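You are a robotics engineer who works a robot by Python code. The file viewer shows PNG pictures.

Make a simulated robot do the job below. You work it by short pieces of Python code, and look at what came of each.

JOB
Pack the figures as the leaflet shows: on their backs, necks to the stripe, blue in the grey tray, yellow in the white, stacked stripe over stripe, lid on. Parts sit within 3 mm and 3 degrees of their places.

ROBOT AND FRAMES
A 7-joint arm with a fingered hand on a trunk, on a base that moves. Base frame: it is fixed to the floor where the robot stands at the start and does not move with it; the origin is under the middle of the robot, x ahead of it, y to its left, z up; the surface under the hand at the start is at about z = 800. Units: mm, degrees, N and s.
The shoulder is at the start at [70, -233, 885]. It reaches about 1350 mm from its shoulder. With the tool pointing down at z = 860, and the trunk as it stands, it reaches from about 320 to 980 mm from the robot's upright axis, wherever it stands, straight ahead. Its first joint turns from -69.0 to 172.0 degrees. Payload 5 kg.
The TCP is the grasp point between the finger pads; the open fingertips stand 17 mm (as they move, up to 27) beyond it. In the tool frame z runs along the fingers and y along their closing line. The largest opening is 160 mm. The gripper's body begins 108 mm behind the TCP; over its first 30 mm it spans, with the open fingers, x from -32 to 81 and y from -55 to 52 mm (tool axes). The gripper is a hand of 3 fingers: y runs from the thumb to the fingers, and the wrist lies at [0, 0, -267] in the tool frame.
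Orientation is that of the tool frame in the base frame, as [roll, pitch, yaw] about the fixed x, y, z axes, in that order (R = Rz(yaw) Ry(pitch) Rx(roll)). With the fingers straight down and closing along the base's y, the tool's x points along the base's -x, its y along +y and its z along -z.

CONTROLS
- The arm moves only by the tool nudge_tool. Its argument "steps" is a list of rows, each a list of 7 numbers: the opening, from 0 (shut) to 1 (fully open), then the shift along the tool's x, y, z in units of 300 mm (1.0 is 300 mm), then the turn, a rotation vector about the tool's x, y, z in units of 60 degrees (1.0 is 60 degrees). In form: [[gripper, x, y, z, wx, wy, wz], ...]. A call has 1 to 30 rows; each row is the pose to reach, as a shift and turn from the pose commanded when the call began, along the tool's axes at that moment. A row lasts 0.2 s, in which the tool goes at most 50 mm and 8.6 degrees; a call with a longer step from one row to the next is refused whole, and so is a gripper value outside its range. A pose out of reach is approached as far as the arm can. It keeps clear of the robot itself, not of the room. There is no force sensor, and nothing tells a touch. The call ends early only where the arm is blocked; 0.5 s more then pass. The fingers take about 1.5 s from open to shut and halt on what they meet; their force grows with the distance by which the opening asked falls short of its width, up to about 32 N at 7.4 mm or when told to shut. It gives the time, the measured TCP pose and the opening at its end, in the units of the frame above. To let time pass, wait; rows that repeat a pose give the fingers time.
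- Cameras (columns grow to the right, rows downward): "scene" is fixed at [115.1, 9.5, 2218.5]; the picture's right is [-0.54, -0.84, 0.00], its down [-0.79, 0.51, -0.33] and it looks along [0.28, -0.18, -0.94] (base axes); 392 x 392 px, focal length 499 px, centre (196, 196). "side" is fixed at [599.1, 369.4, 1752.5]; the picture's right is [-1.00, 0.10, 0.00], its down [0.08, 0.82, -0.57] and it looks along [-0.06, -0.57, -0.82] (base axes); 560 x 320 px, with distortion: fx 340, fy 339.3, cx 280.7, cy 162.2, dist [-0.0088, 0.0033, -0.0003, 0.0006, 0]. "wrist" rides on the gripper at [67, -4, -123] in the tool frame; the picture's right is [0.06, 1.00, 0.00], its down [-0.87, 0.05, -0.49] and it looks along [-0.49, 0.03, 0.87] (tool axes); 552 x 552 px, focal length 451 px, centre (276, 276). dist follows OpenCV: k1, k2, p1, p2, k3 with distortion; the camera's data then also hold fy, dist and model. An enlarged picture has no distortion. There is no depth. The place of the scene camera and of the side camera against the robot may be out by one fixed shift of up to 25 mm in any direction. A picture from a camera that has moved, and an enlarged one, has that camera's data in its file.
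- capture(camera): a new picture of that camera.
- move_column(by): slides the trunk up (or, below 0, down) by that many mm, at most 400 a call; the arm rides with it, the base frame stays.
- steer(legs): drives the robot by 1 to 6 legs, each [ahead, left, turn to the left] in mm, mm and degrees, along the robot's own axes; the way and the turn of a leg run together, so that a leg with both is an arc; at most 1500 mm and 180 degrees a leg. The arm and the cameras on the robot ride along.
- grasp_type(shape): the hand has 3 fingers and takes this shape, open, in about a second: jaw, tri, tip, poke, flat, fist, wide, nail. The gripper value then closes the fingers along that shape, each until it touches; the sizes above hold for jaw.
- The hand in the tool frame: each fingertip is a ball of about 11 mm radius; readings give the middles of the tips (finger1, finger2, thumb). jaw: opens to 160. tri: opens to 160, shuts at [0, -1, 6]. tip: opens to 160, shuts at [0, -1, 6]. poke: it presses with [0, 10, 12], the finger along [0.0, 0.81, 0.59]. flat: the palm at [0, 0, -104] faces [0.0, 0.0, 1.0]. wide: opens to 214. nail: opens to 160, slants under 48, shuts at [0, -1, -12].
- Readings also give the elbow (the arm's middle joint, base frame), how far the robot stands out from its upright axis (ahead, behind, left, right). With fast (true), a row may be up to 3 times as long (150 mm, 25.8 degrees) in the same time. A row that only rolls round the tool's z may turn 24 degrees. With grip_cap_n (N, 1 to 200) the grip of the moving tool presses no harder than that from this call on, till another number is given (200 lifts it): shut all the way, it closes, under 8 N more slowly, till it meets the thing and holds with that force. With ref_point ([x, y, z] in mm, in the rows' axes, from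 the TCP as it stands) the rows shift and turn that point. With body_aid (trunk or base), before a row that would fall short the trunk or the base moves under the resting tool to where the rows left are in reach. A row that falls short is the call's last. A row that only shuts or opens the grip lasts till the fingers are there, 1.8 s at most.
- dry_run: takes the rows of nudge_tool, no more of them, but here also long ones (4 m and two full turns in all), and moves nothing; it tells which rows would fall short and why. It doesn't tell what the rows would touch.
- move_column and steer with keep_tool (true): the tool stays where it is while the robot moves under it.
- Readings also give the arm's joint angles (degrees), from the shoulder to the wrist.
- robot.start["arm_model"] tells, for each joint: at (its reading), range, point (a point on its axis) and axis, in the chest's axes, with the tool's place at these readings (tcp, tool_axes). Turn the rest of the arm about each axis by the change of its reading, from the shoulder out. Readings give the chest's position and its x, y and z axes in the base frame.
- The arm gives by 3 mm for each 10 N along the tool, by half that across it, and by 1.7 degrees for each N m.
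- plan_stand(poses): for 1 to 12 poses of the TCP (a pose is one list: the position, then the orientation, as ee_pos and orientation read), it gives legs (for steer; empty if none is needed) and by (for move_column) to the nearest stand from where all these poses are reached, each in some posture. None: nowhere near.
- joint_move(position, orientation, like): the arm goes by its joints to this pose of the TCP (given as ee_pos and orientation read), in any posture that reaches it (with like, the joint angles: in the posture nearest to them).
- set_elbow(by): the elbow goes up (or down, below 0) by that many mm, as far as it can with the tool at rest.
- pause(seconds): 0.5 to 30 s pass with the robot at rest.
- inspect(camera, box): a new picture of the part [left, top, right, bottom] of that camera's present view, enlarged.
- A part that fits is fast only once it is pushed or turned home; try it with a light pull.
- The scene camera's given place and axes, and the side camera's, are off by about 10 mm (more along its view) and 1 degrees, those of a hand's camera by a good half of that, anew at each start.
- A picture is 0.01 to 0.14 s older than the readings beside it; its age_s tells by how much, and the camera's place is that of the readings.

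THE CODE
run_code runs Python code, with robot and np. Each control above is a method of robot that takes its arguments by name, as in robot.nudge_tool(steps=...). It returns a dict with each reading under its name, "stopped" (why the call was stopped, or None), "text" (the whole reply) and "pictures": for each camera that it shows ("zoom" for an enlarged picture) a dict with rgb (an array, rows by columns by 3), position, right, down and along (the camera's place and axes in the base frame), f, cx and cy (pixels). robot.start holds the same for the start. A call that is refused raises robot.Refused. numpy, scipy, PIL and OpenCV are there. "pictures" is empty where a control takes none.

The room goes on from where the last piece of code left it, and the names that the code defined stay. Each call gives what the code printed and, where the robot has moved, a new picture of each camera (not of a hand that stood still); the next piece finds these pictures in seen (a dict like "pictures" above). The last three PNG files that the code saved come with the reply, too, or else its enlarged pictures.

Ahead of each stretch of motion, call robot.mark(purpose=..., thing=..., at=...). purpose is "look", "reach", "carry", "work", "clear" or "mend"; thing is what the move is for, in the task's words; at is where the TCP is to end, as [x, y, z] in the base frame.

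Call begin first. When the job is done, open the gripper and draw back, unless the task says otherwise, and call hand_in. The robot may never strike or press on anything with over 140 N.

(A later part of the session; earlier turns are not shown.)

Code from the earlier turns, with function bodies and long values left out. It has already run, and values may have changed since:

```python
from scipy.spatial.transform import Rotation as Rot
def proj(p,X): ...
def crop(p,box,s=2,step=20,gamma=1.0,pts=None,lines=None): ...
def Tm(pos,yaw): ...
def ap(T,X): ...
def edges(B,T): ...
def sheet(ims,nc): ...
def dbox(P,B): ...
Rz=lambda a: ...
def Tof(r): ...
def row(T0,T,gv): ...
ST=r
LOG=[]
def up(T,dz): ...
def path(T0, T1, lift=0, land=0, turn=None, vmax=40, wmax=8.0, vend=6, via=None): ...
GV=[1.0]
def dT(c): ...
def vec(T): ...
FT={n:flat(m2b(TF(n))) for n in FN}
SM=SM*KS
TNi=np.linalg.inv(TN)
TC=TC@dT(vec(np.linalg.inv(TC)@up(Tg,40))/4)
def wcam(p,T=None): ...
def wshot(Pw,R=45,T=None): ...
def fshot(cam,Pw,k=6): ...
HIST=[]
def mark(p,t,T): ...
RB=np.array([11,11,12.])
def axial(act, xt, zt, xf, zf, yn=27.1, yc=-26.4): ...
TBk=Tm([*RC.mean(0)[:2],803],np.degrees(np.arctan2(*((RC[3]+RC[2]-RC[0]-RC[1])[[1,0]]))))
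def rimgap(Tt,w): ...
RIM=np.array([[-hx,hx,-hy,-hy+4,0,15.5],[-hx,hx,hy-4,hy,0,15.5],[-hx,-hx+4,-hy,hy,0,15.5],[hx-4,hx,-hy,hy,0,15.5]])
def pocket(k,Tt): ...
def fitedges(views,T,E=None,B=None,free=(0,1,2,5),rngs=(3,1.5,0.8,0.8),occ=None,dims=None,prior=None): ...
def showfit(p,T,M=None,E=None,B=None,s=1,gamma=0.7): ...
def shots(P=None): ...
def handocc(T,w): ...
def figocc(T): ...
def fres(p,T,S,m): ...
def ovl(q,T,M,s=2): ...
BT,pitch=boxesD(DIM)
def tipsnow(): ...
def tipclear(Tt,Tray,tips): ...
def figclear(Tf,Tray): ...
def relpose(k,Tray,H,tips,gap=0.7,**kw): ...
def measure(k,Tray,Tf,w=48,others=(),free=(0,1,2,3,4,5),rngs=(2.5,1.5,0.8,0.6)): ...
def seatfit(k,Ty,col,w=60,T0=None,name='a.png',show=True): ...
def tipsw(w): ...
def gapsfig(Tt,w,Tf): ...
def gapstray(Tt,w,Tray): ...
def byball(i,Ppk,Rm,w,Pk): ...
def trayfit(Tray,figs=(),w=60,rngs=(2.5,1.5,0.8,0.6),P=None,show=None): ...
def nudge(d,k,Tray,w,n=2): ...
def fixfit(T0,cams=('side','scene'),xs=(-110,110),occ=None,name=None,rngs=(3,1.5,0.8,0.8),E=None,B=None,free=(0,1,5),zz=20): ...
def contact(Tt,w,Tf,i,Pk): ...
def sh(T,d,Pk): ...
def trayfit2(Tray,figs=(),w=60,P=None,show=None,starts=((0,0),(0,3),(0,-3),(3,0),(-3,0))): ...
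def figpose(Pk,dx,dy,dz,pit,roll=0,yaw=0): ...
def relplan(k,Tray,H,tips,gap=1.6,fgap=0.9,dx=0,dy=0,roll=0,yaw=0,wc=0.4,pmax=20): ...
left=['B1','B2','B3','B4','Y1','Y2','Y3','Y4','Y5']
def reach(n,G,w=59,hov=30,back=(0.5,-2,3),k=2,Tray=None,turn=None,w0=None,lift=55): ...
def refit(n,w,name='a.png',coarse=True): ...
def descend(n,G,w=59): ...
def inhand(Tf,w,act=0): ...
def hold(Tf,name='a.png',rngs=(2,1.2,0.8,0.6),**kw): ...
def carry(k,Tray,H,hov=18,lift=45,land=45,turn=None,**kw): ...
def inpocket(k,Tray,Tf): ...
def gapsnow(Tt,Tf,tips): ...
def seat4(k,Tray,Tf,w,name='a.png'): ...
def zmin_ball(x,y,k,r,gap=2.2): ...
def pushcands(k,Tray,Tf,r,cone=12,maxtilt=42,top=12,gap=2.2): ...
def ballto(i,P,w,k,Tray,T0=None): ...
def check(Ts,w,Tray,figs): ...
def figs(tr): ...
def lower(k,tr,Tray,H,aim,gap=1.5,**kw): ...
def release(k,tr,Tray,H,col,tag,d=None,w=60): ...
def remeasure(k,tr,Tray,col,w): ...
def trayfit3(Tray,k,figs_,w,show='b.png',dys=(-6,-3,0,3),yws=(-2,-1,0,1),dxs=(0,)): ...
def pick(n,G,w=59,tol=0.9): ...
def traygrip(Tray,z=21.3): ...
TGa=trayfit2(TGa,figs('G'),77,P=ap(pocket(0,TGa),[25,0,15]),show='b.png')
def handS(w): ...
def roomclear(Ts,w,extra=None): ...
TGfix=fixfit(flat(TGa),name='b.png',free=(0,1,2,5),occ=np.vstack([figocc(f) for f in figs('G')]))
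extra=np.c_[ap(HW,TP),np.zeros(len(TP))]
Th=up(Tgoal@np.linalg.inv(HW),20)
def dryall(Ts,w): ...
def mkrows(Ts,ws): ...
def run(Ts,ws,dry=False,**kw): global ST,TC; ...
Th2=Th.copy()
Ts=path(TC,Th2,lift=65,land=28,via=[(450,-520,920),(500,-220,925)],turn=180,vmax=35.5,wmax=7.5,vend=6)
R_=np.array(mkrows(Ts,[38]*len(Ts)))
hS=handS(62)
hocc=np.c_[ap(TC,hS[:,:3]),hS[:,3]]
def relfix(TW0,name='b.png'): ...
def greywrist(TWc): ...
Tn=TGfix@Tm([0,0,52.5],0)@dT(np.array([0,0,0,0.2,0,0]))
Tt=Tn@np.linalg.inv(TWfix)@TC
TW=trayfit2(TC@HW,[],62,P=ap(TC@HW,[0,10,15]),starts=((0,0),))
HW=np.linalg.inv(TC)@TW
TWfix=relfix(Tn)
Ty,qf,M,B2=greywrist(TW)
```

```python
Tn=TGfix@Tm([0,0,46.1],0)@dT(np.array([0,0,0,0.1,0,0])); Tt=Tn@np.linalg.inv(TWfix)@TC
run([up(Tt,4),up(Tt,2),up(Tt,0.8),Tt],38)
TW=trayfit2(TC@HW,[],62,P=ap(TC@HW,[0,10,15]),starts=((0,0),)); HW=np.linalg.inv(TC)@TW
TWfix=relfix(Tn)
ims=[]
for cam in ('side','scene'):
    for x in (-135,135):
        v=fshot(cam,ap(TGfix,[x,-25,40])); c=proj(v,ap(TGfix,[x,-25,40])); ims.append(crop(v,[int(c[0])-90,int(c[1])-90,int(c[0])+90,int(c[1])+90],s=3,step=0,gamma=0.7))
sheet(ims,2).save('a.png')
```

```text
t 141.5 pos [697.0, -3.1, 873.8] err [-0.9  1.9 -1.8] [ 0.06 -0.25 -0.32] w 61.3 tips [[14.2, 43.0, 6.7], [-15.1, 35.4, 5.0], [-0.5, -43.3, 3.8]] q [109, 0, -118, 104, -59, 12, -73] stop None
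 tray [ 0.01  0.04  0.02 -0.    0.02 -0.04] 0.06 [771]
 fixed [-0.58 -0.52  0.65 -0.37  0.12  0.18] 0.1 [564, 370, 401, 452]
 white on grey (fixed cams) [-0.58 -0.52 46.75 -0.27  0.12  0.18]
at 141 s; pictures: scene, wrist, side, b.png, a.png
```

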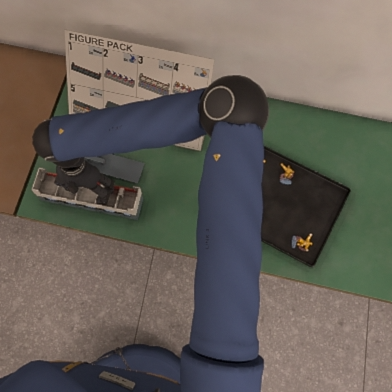

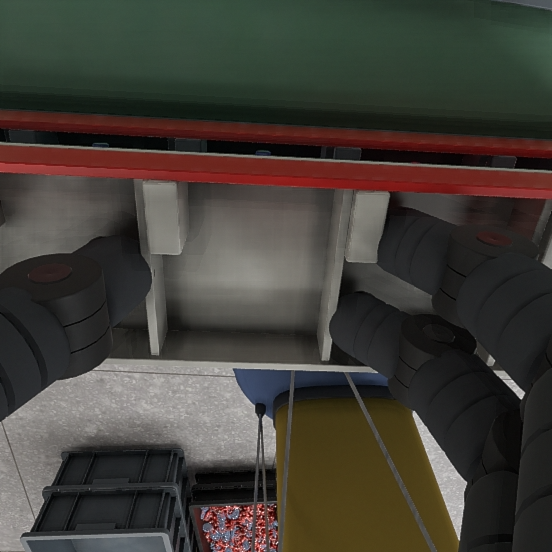

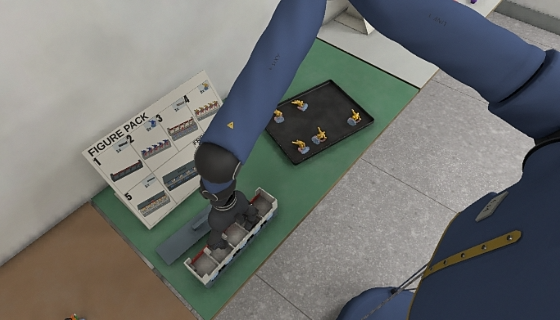

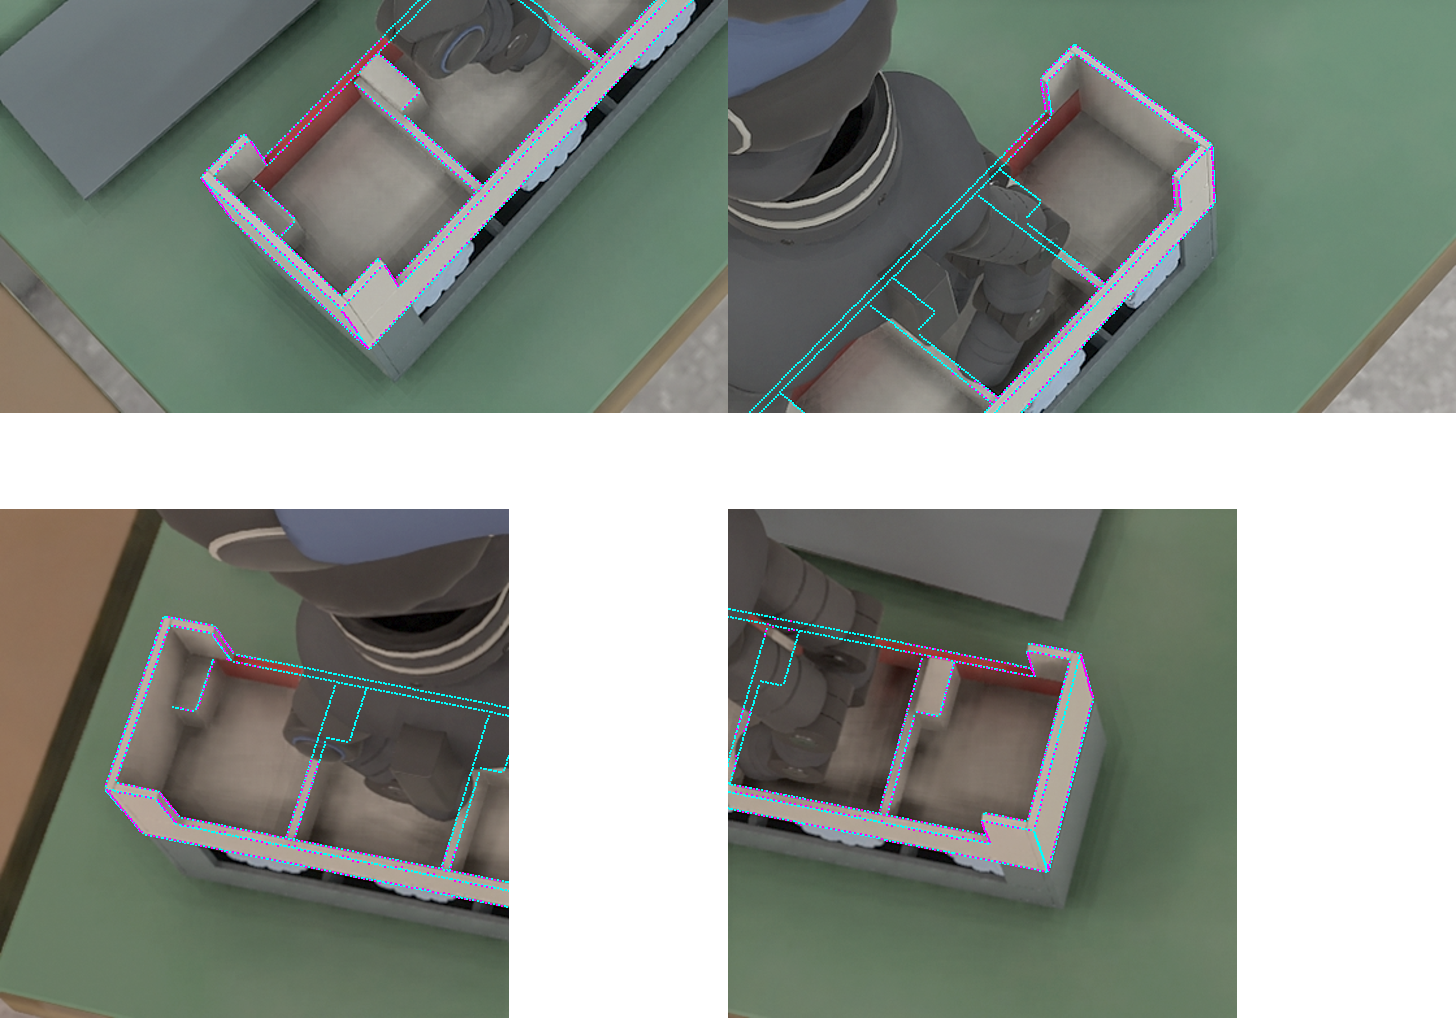

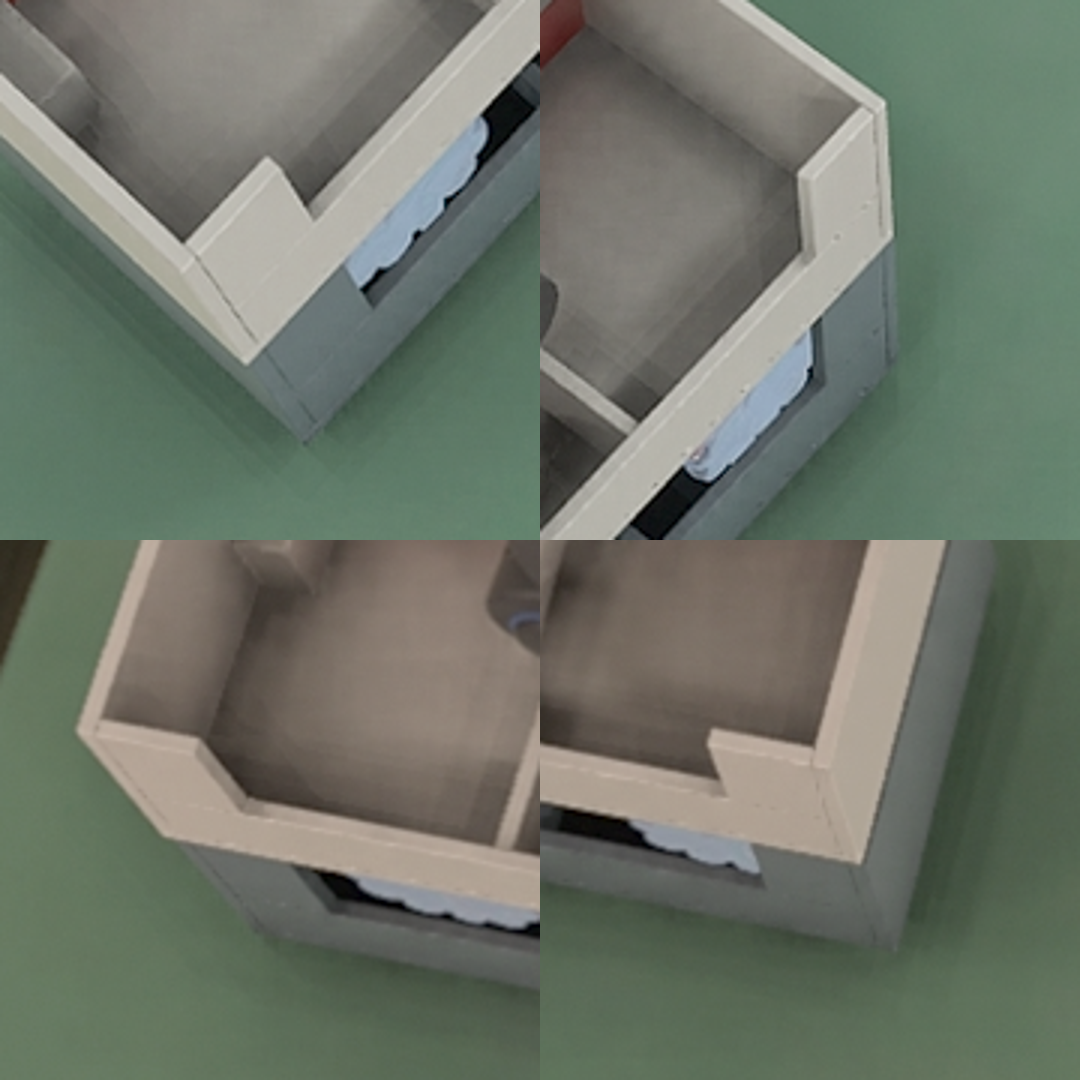

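```python
T0=TC.copy()
mark('clear','white tray',up(T0,50))
run([T0,up(T0,0.5),up(T0,0.9),up(T0,4),up(T0,13),up(T0,30),up(T0,50)],[68,76,76,76,76,76,76])
TWa=trayfit2(TW,[],76,P=ap(TW,[0,10,15]),show='a.png')
TWfix=relfix(TWfix)
print(vec(TWa),vec(TWfix))
```

```text
t 144.0 pos [694.7, -2.1, 922.4] err [-3.2  2.9 -3.2] [ 0.06 -0.25 -0.42] w 75.8 tips [[15.0, 48.3, 6.5], [-15.5, 48.6, 7.1], [-0.2, -50.2, 4.8]] q [112, 1, -116, 106, -60, 15, -72] stop None
 tray [-0.36  1.09  0.96  0.64 -0.12 -0.12] 0.07 [1055, 979, 663, 948, 848]
 fixed [ 0.01 -0.05 -0.72  0.62 -0.05 -0.01] 0.09 [580, 406, 447, 459]
 white on grey (fixed cams) [-0.57 -0.58 46.03  0.35  0.06  0.17]
[ 701.36   -3.19  854.14   -0.51    0.28 -135.69] [ 700.26   -0.46  853.19    0.24   -0.38 -135.31]
at 144 s; pictures: scene, wrist, side, a.png, b.png
```

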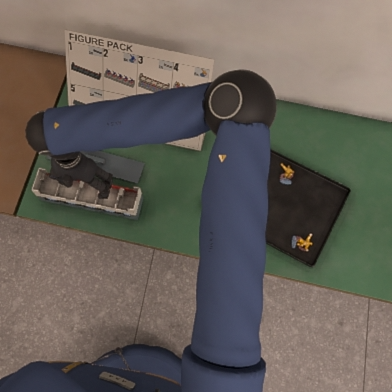

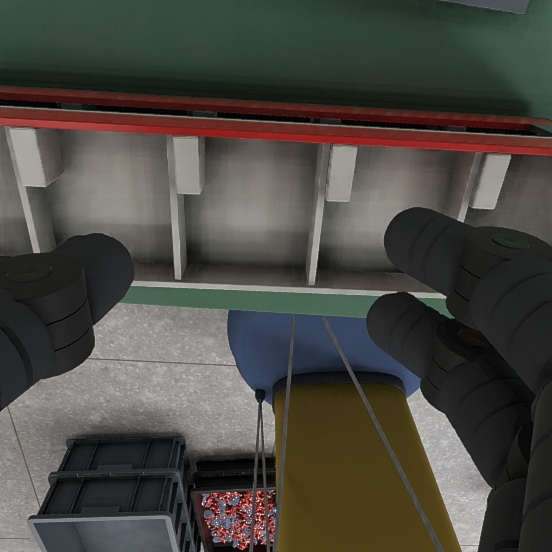

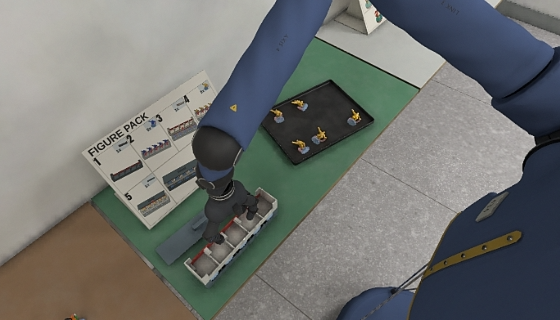

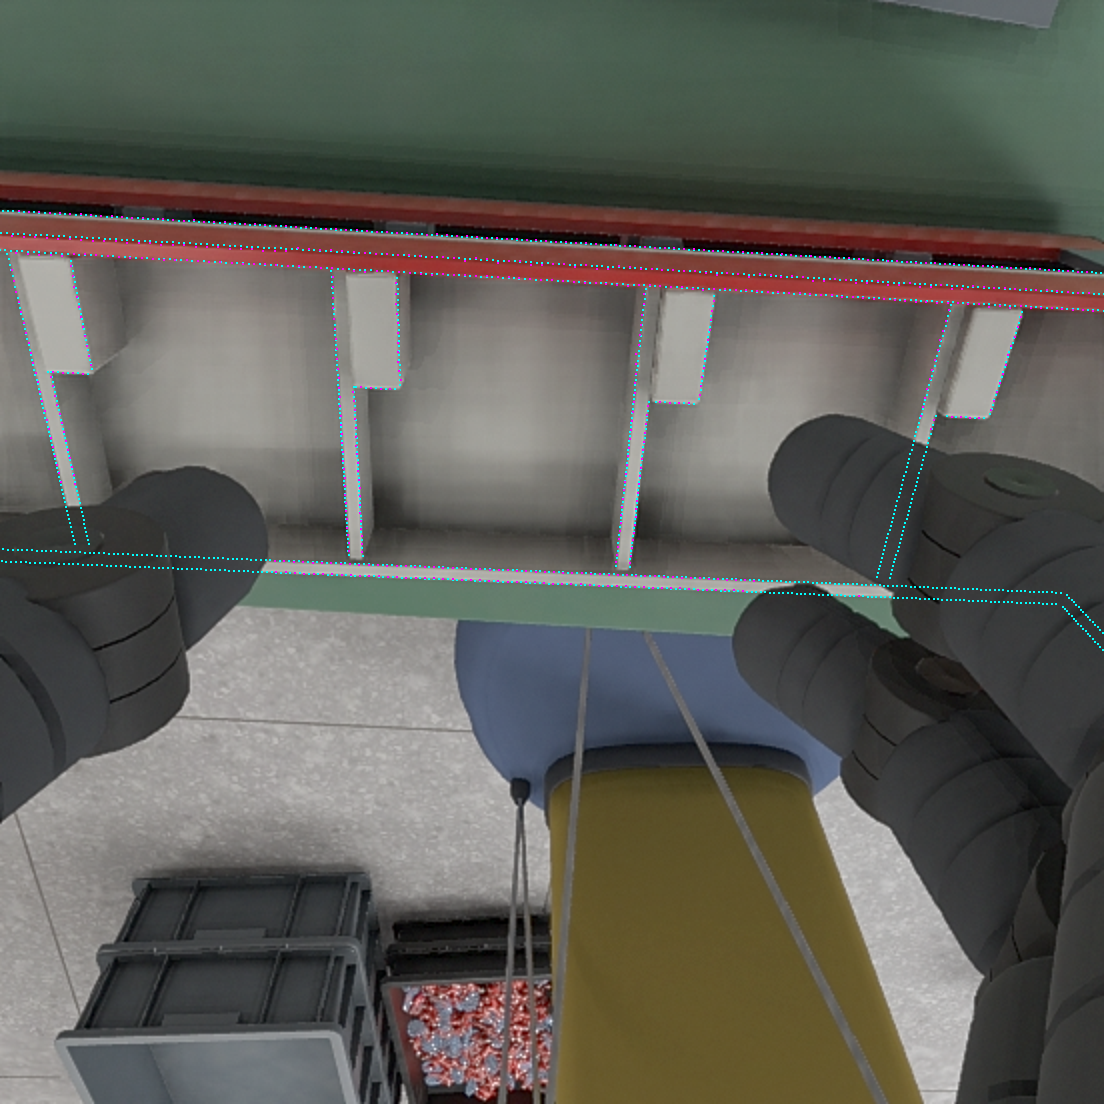

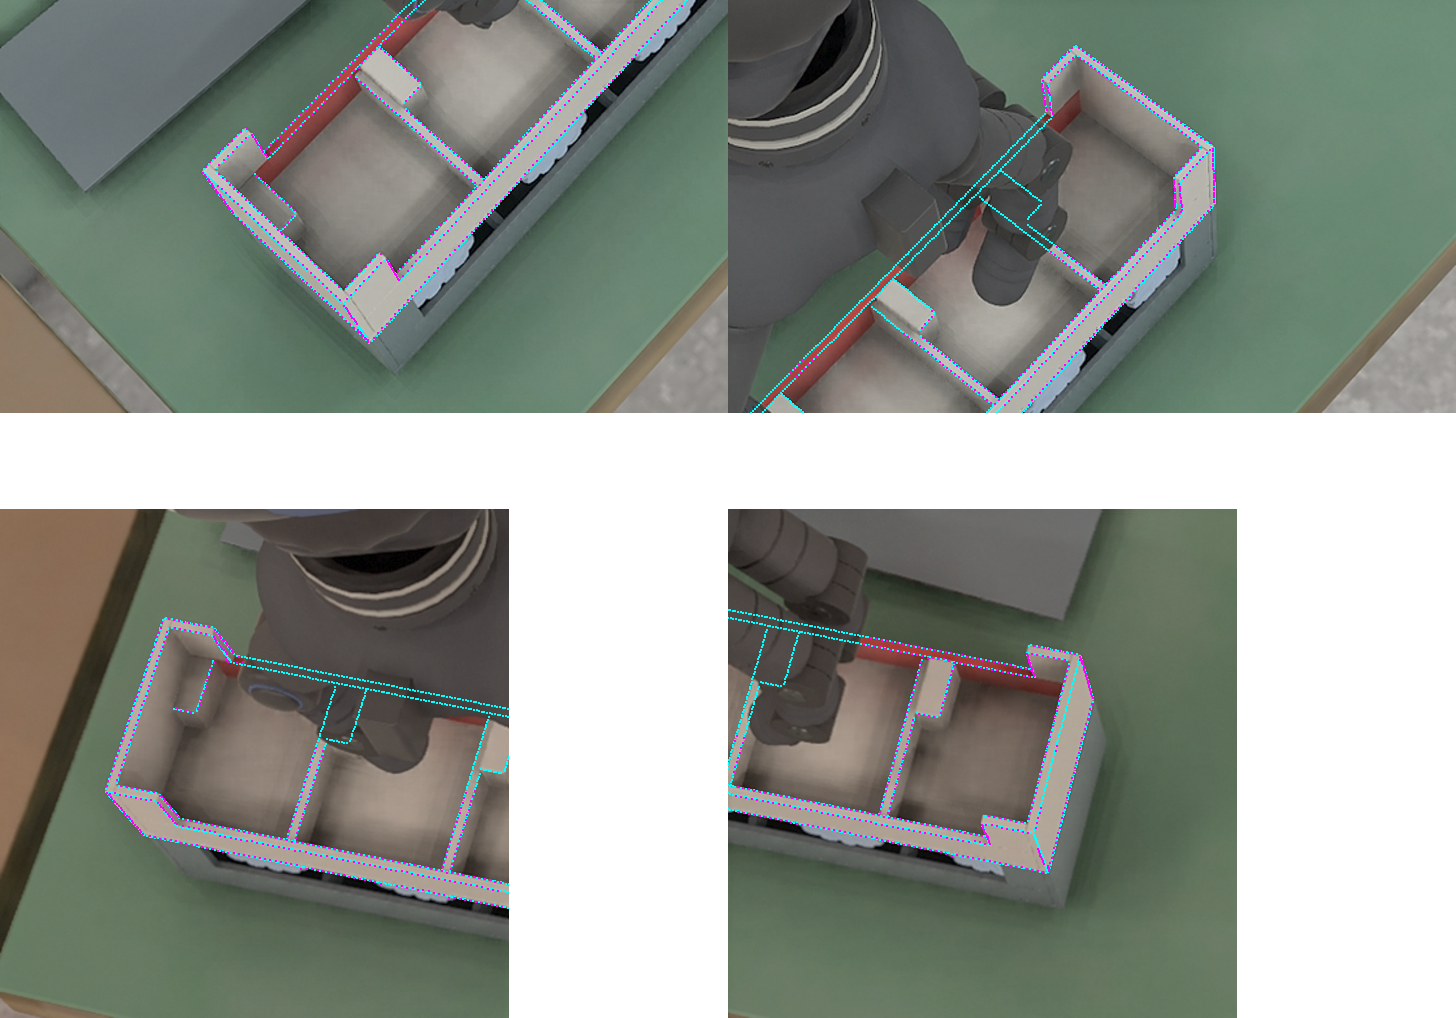

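```python
TGa_final=TGa.copy()
GA=axial(1,2.6,18.4,2.2,28.8); GB=axial(-1,2.8,18.4,3.0,28.8)
n='Y3'; Th=up(FT[n]@TNi@GB['T'],30)
Ts=path(TC,Th,lift=12,land=45,vend=10); roomclear(Ts,76); print([round(ap(t,tipsw(70))[:,2].min()-12) for t in Ts])
mark('reach','yellow figure',FT[n]@TNi@GB['T'])
run(Ts,[76]*3+[59]*(len(Ts)-3))
Tf,out=refit(n,59); FT[n]=Tf
Tg=Tf@TNi@GB['T']; print(min([(gapsfig(Tg,59,FT[m]).min().round(1),m) for m in left if m!=n]),rimgap(Tg,59).reshape(-1,3).min(0))
qf=wcam(robot.capture(camera='wrist')['pictures']['wrist']); showfit(qf,TBk,E=edges(RIM,np.eye(4)),B=RIM,s=2).save('b.png'); print(RIM,vec(TBk))
```

```text
leaflet 141 wall 278 rows 16
[919, 917, 914, 911, 908, 905, 901, 898, 895, 892, 889, 886, 883, 863, 846, 837]
t 147.5 pos [458.9, -332.7, 860.1] err [-1.1 -0.1 -1.1] [-0.05  0.24 -0.26] w 59.4 tips [[14.6, 40.5, 6.1], [-14.8, 39.9, 5.2], [0.5, -42.5, 4.7]] q [108, 39, -124, 111, -66, 13, -13] stop None
 coarse [-0.34  1.13 -0.37] 0.14
  (0, 1, 2, 3, 4, 5) [-0.87  1.07 -1.07  0.59  0.   -0.69] 0.152 445
  (0, 1, 5) [-0.44  1.15  0.    0.    0.   -0.45] 0.166 442
  (0, 1, 2, 5) [-0.89  0.91 -1.09  0.    0.   -0.43] 0.156 448
(np.float64(18.0), 'Y4') [ 7.82  3.58 44.96]
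[[-180.52  180.52 -134.56 -130.56    0.     15.5 ]
 [-180.52  180.52  130.56  134.56    0.     15.5 ]
 [-180.52 -176.52 -134.56  134.56    0.     15.5 ]
 [ 176.52  180.52 -134.56  134.56    0.     15.5 ]] [ 398.78 -454.49  803.     -0.     -0.   -152.46]
at 148 s; pictures: scene, wrist, side, a.png, b.png
```

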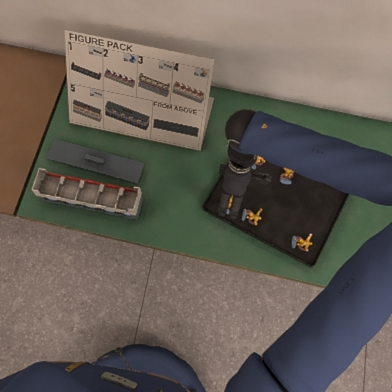

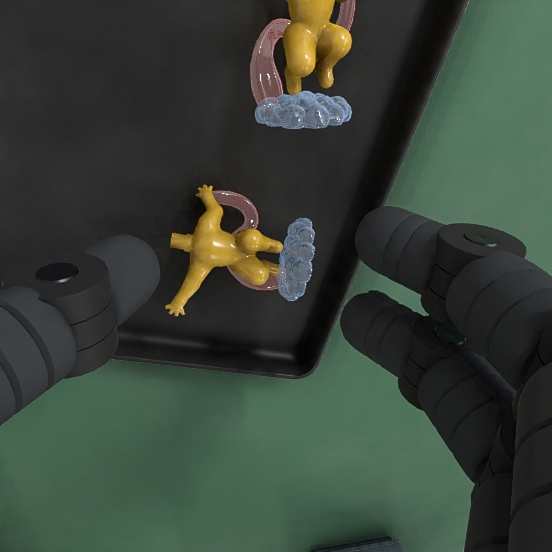

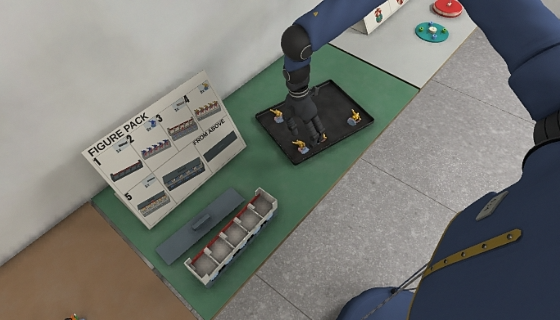

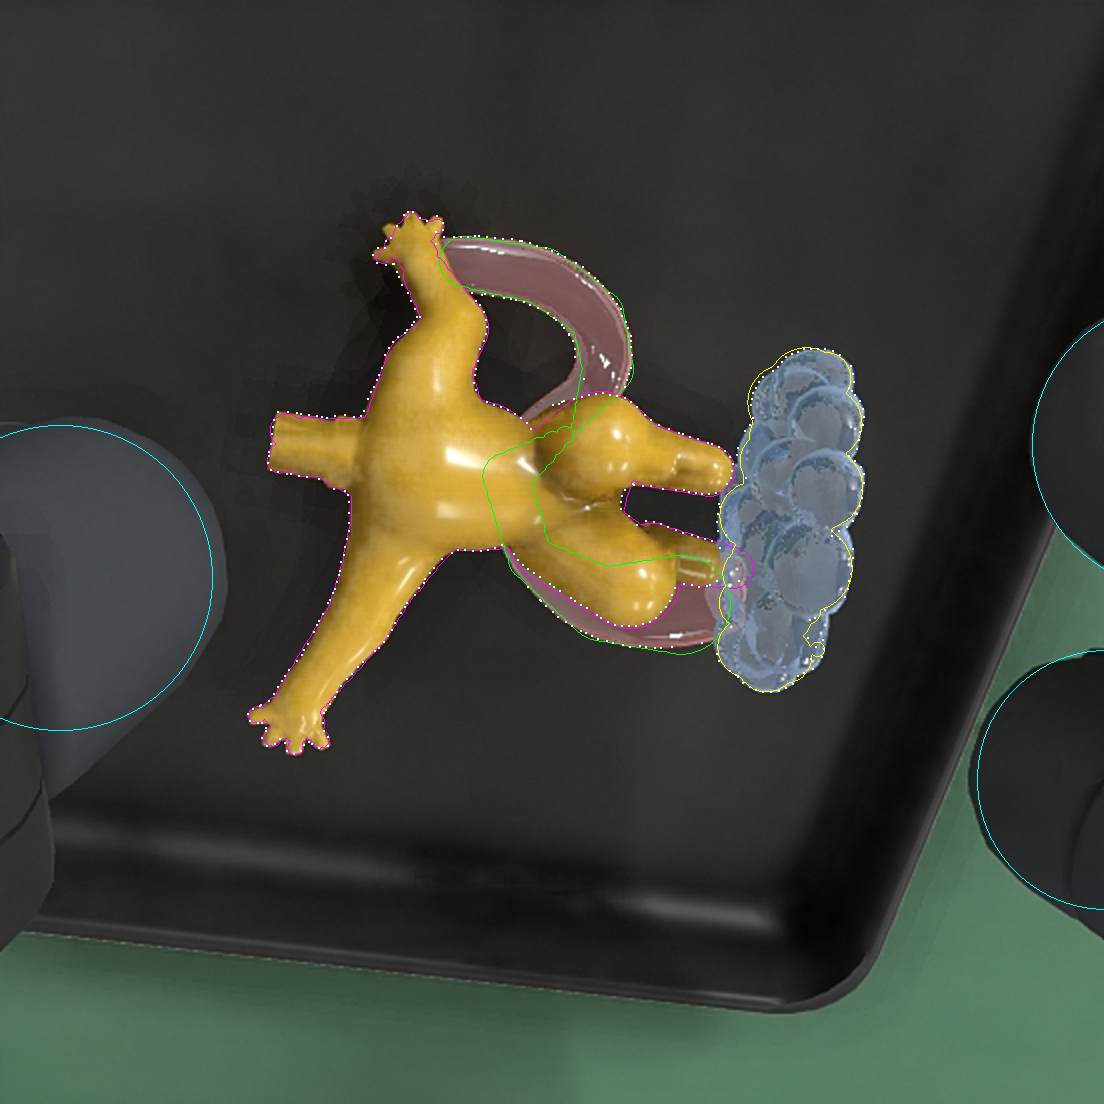

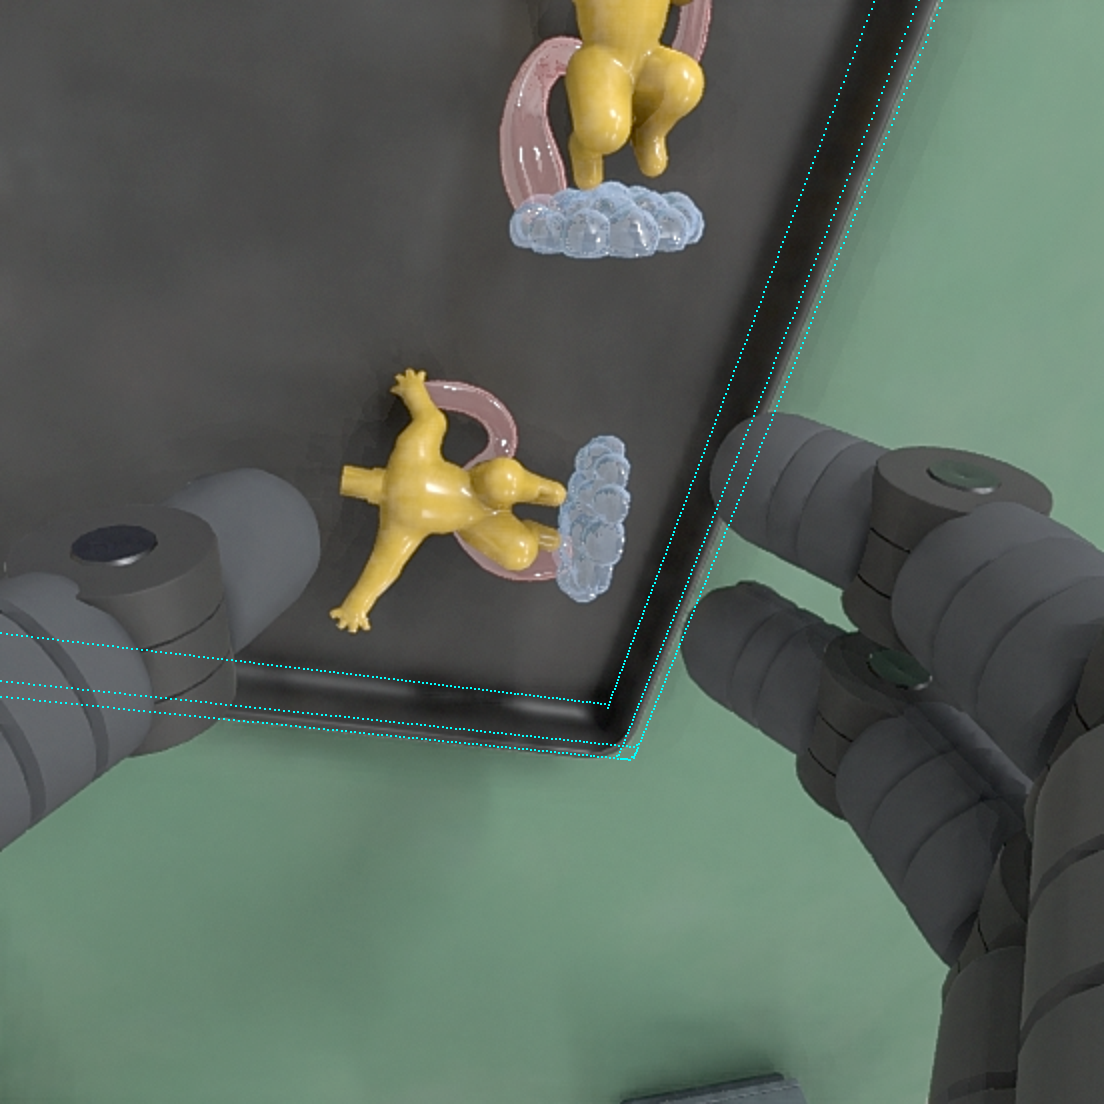

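```python
Tf=pick('Y3',GB)
```

```text
t 148.6 pos [458.5, -331.2, 829.0] err [-2.6  1.9 -1.1] [-0.25  0.13 -0.21] w 59.4 tips [[14.6, 40.5, 6.1], [-14.8, 39.9, 5.2], [0.0, -40.1, 5.0]] q [106, 39, -125, 110, -65, 11, -13] stop None
  (0, 1, 2, 3, 4, 5) [-0.39 -0.03  0.45 -0.87  0.1   0.48] 0.158 416
  (0, 1, 5) [-0.58  0.06  0.    0.    0.    0.01] 0.177 416
  (0, 1, 2, 5) [-0.34  0.19  0.49  0.    0.    0.03] 0.161 415
 tips in figure frame [[33.3, -34.5, 28.7], [3.9, -40.5, 28.7], [2.6, 41.5, 17.5]]
 tips in figure frame [[33.0, -34.9, 28.4], [3.5, -40.6, 28.2], [2.9, 41.5, 18.1]]
t 149.9 pos [458.7, -331.1, 828.9] err [-2.4  2.  -1.2] [-0.15  0.13 -0.21] w 48.6 tips [[14.5, 32.9, 5.3], [-15.0, 35.8, 6.1], [0.0, -35.1, 4.4]] q [106, 39, -125, 110, -64, 11, -13] stop None
 held: change [ 0.22 -0.63 -0.38  1.46 -0.72 -0.89] 0.153 364
 tips in figure frame [[32.5, -26.2, 28.0], [3.8, -35.4, 29.1], [3.1, 37.5, 17.6]]
at 150 s; pictures: scene, wrist, side, a.png
```

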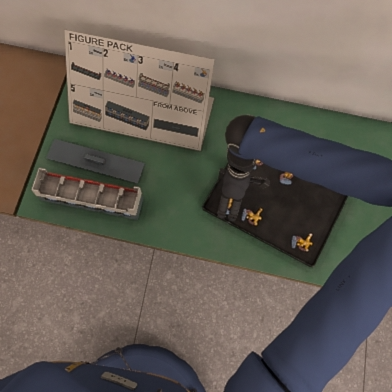

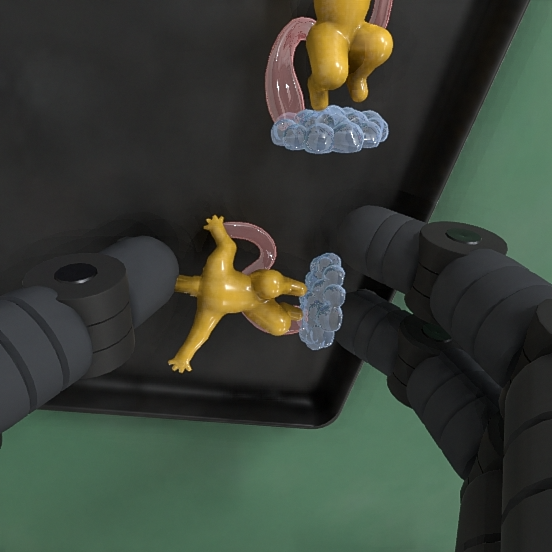

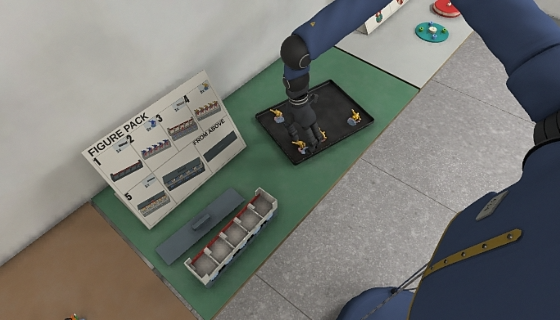

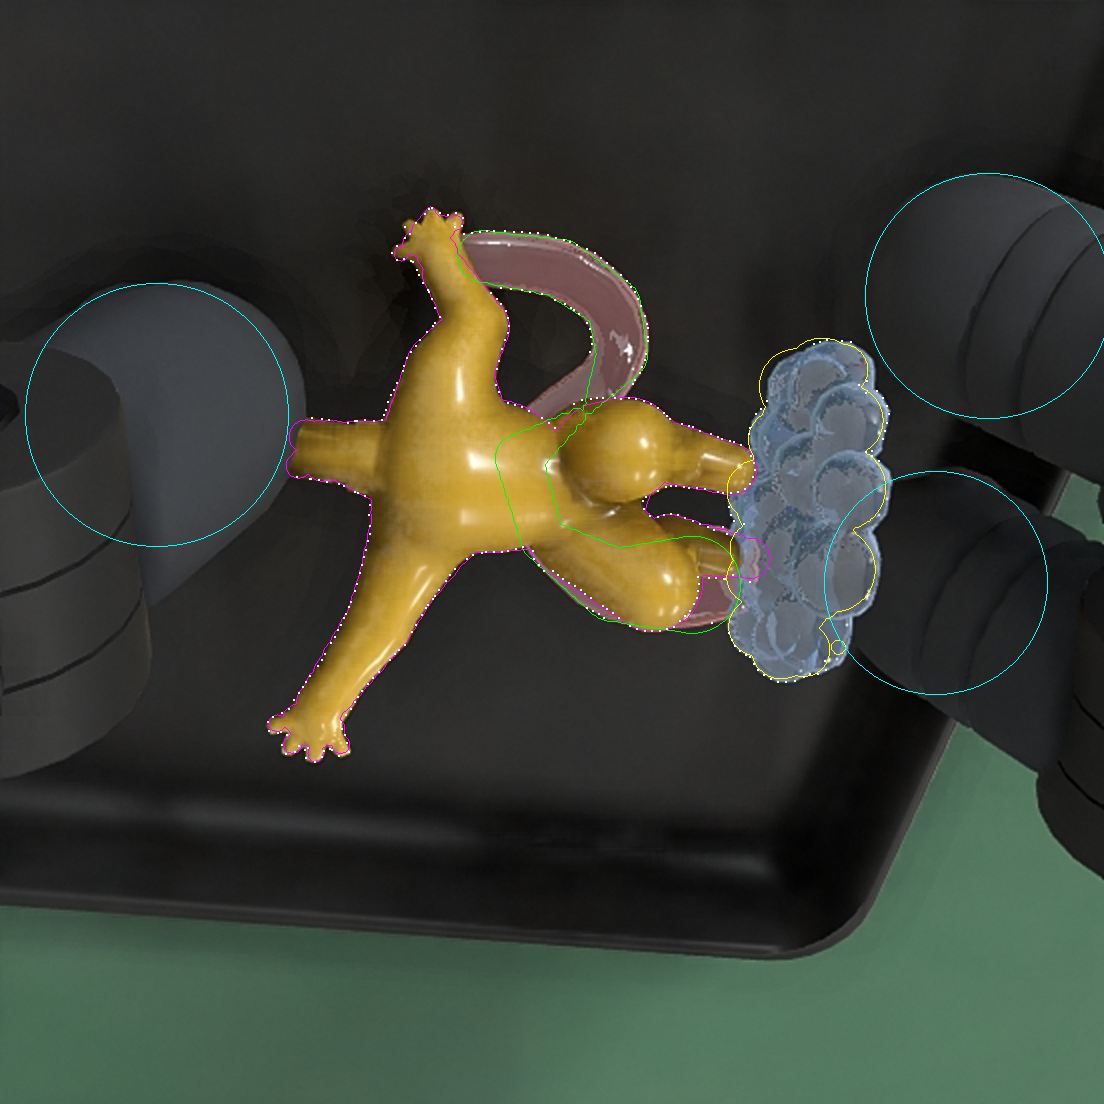

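```python
def stackclear(Ts,tips,H=None,Tray=None):
    Tray=TWa if Tray is None else Tray; B2=np.vstack([BT,BT-np.array([0,0,0,0,46,46])]); Ti=np.linalg.inv(Tray); a=[];f=[]
    Td=[]
    for t0,t1 in zip([TC]+Ts[:-1],Ts):
        for u in (0.33,0.66,1): t=t1.copy(); t[:3,3]=t0[:3,3]*(1-u)+t1[:3,3]*u; Td.append(t)
    for t in Td:
        a.append((dbox(ap(Ti@t,tips),B2)-RB).min())
        if H is not None: f.append((dbox(ap(Ti@t@H,SM[:,:3]),B2)-SM[:,3]).min())
    a=np.array(a); f=np.array(f) if H is not None else a
    print(' tips to stack',a[2::3].round().astype(int).tolist(),'min',a.min().round(1),'figure min',f.min().round(1),f[2::3].round().astype(int).tolist() if H is not None else ''); return a,f
def carry2(k,H,aim,hov,via=None,turn=None,gap=2.3):
    b=relplan(k,TWa,H,tipsnow(),gap=gap,dx=aim[0],dy=aim[1],yaw=aim[2]); print(np.round(b[:4],1),tipclear(b[4],TWa,tipsnow()),tipclear(up(b[4],10),TWa,tipsnow()),figclear(b[5],TWa))
    Th=up(b[4],hov); top=max(958,Th[2,3]+25); mid=(TC[:3,3]*0.55+Th[:3,3]*0.45); mid[2]=top
    Ts=path(TC,Th,lift=70,land=top-Th[2,3],via=[mid] if via is None else via,vmax=38,vend=3,turn=turn)
    a,f=stackclear(Ts,tipsnow(),H); l,wl=roomclear(Ts,50); assert l>25 and wl>20 and a.min()>3 and f.min()>3
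    mark('carry','yellow figure',b[4]); run(Ts,45); return b
H=np.linalg.inv(TC)@Tf
aim=(-0.4,-1.6,-1.3)
b=carry2(0,H,aim,28)
TWa=trayfit2(TWa,[TC@H],ST['width'],show='b.png')
Tf=hold(TC@H); H=np.linalg.inv(TC)@Tf; print(' hover',inpocket(0,TWa,Tf))
```

```text
[13.   8.   8.7 10.8] [4.96 4.95 2.44] [14.96  5.02  3.3 ] 1.0127661738593678
 tips to stack [226, 227, 225, 195, 160, 127, 95, 67, 48, 43, 43, 54, 66, 66, 65, 65, 46, 27, 15, 11] min 10.8 figure min 2.4 [224, 224, 222, 191, 156, 121, 88, 57, 35, 29, 31, 48, 56, 58, 56, 54, 35, 16, 5, 2]
leaflet 155 wall 277 rows 20
Traceback (most recent call last):
  File "code146", line 19, in <module>
    b=carry2(0,H,aim,28)
  File "code146", line 15, in carry2
    a,f=stackclear(Ts,tipsnow(),H); l,wl=roomclear(Ts,50); assert l>25 and wl>20 and a.min()>3 and f.min()>3
                                                                  ^^^^^^^^^^^^^^^^^^^^^^^^^^^^^^^^^^^^^^^^^^
AssertionError
at 150 s; pictures: none, as the robot has not moved
```

```python
aim=(-0.1,-0.5,-1.0)
b=carry2(0,H,aim,36)
TWa=trayfit2(TWa,[TC@H],ST['width'],show='b.png')
Tf=hold(TC@H); H=np.linalg.inv(TC)@Tf; print(' hover',inpocket(0,TWa,Tf))
```

```text
[10.2 11.   6.5  9.3] [2.4  3.16 3.06] [12.4   5.35  3.25] 1.2263725693122254
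 tips to stack [226, 227, 226, 197, 163, 129, 97, 68, 48, 42, 42, 51, 68, 67, 67, 66, 50, 34, 22, 17] min 17.1 figure min 6.2 [224, 224, 223, 193, 158, 124, 90, 59, 36, 28, 31, 46, 54, 57, 55, 55, 38, 21, 10, 6]
leaflet 155 wall 277 rows 20
t 155.0 pos [774.3, 74.9, 927.0] err [-1.9  3.7 -2.8] [-0.05 -0.09 -0.38] w 48.9 tips [[14.5, 32.9, 5.3], [-14.8, 34.7, 5.2], [0.0, -35.1, 4.4]] q [108, -9, -110, 93, -68, 16, 4] stop None
 tray [ 0.49 -2.24 -0.1   0.21 -0.09  0.02] 0.05 [499, 397, 591, 429, 394]
 held: change [-0.55  0.1  -0.47 -1.35 -0.42  0.15] 0.202 379
 tips in figure frame [[33.0, -26.7, 27.8], [4.1, -34.7, 28.6], [3.7, 37.3, 19.0]]
 hover [-0.78  1.62 43.19  9.39 -0.24 -0.91]
at 155 s; pictures: scene, wrist, side, b.png, a.png
```

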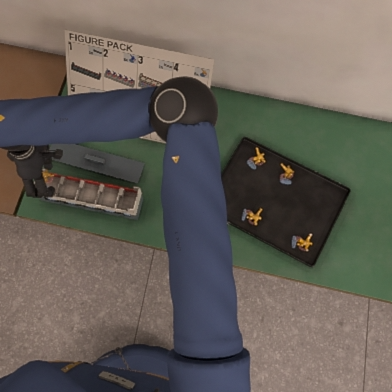

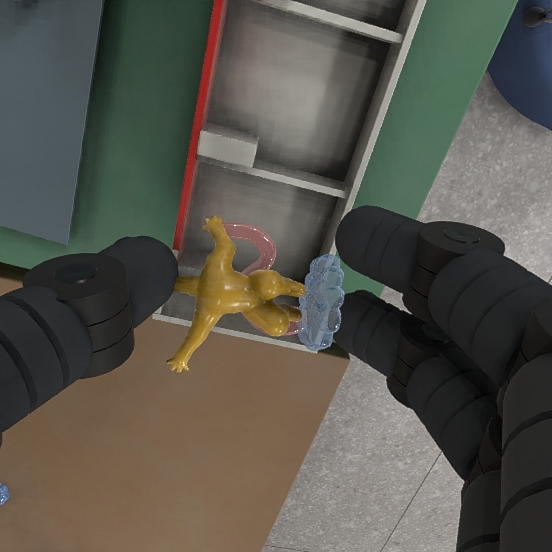

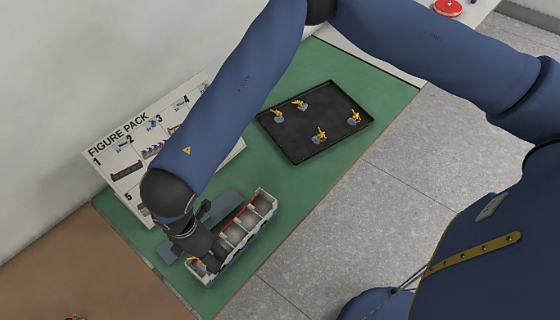

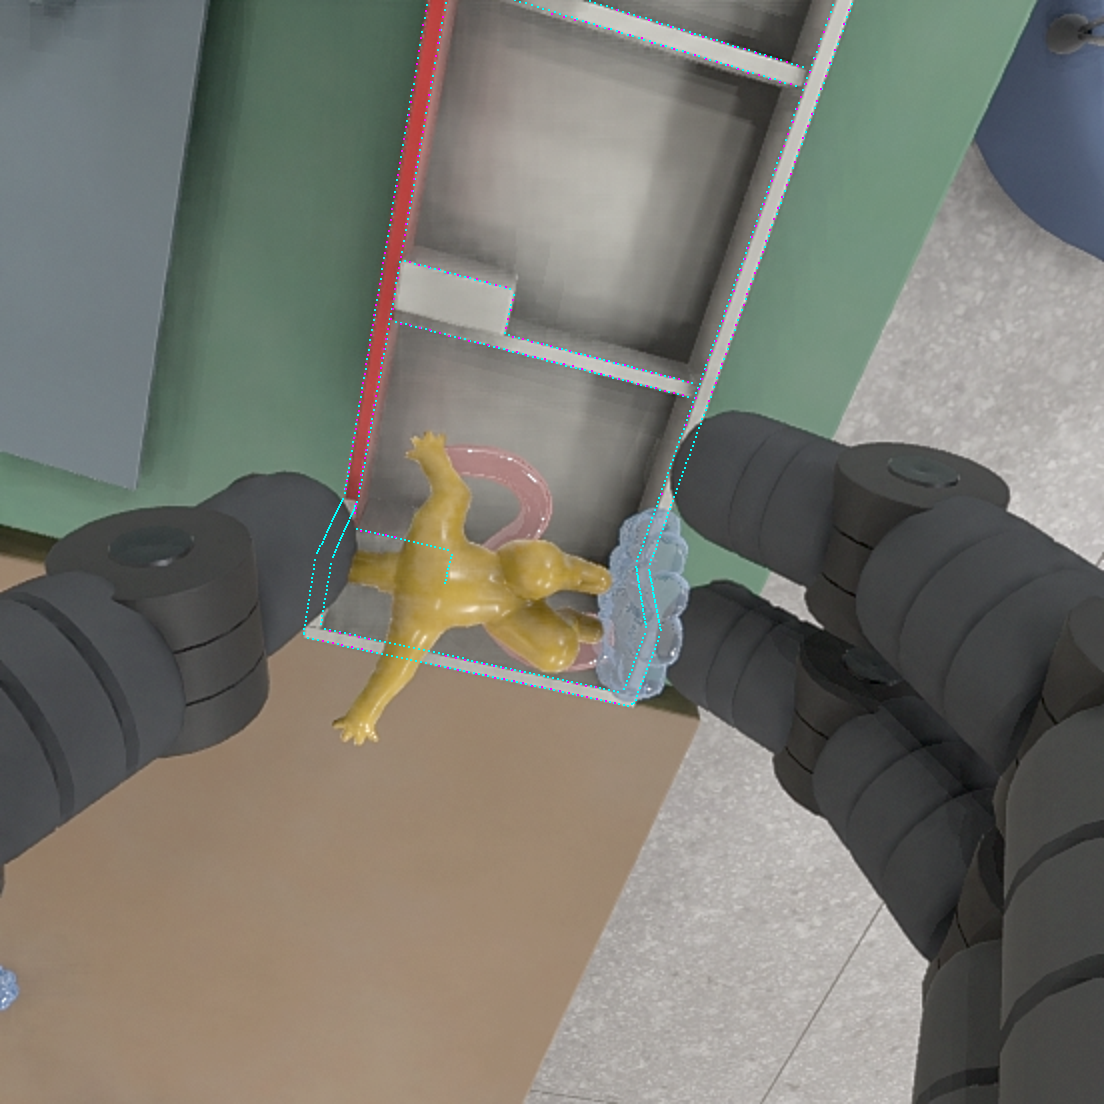

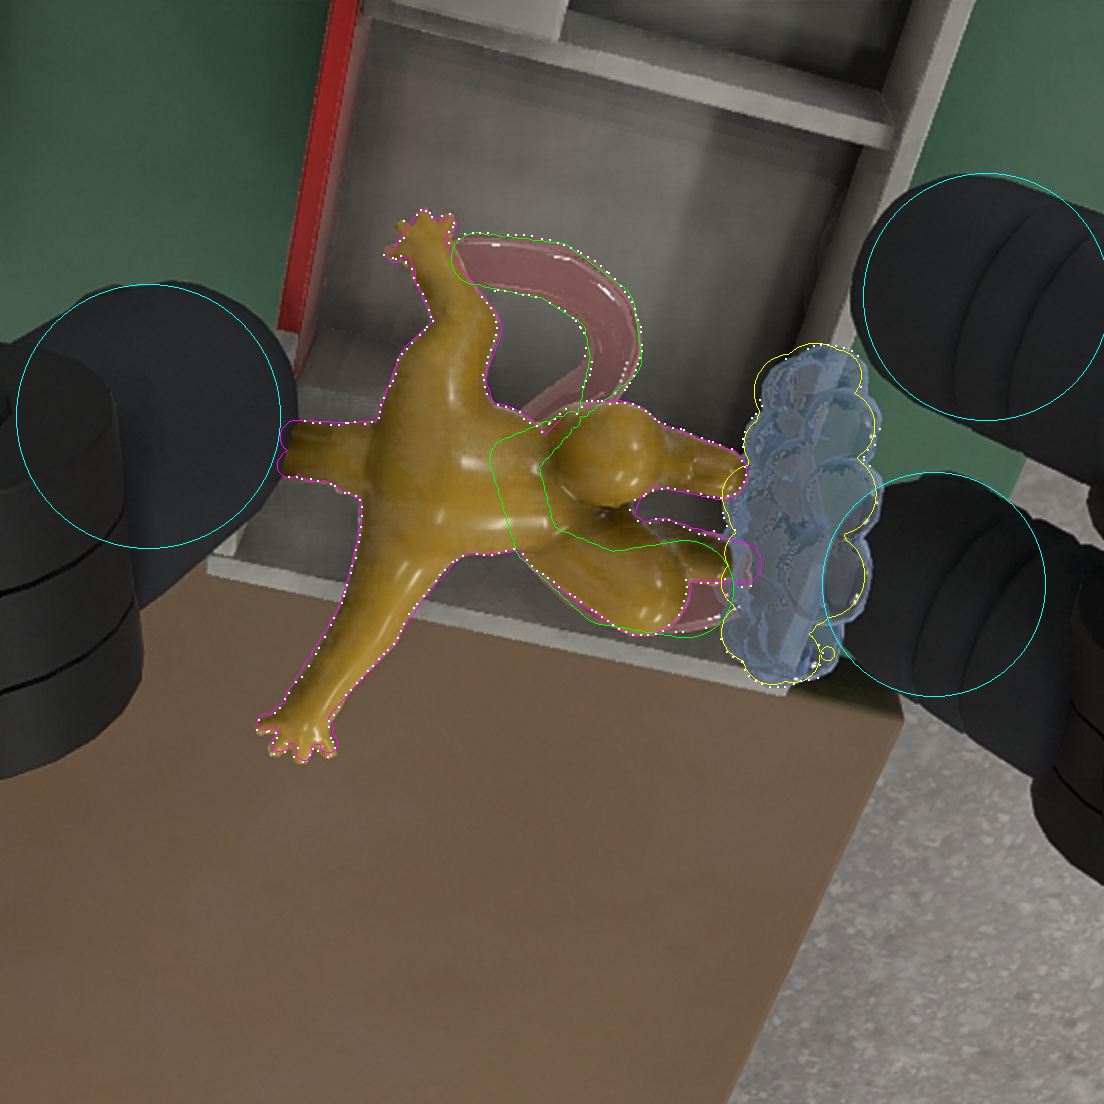

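```python
def lower2(k,H,aim,gap=2.3,land=24):
    global TWa
    b=relplan(k,TWa,H,tipsnow(),gap=gap,fgap=1.3,dx=aim[0],dy=aim[1],yaw=aim[2])
    g=np.min([gapsnow(b[4],f,tipsnow()) for f in figs('W')]+[np.ones(3)*99],0)
    print(' plan',np.round(b[:4],1),tipclear(b[4],TWa,tipsnow()),tipclear(up(b[4],8),TWa,tipsnow()),round(figclear(b[5],TWa),1),g); assert g.min()>2.5
    run(path(TC,b[4],land=land,vmax=9,vend=4),45)
    TWa=trayfit2(TWa,[TC@H]+figs('W'),ST['width'],starts=((0,0),))
    Tf=hold(TC@H); H=np.linalg.inv(TC)@Tf
    print(' at',inpocket(k,TWa,Tf),tipclear(TC,TWa,tipsnow()),figclear(Tf,TWa),ap(np.linalg.inv(pocket(k,TWa))@TC,tipsnow()).round(1).tolist()); return H
H=lower2(0,H,(-0.2,-0.2,-0.8),land=30)
```

```text
plan [10.   9.   6.5  8.8] [2.32 2.63 2.64] [10.32  4.99  3.74] 2.0 [99. 99. 99.]
t 156.5 pos [771.7, 74.5, 891.2] err [-2.7  2.7 -2.1] [ 0.1   0.36 -0.25] w 48.9 tips [[14.5, 32.9, 5.3], [-14.8, 34.7, 5.2], [0.0, -35.1, 4.4]] q [105, -9, -112, 93, -67, 14, 4] stop None
 tray [-1.54 -0.19 -0.83 -0.12  0.55  0.1 ] 0.05 [605]
 held: change [ 0.31  0.28  0.75  0.72 -0.51 -0.31] 0.176 377
 tips in figure frame [[32.9, -26.6, 27.0], [4.0, -34.8, 28.2], [3.1, 37.1, 17.8]]
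 at [ 1.53  0.45  7.04  9.77 -1.2  -1.21] [2.28 2.22 2.49] 3.0908849895389476 [[33.9, -30.4, 33.8], [4.8, -38.1, 33.1], [5.6, 34.6, 35.0]]
at 156 s; pictures: scene, wrist, side, a.png
```

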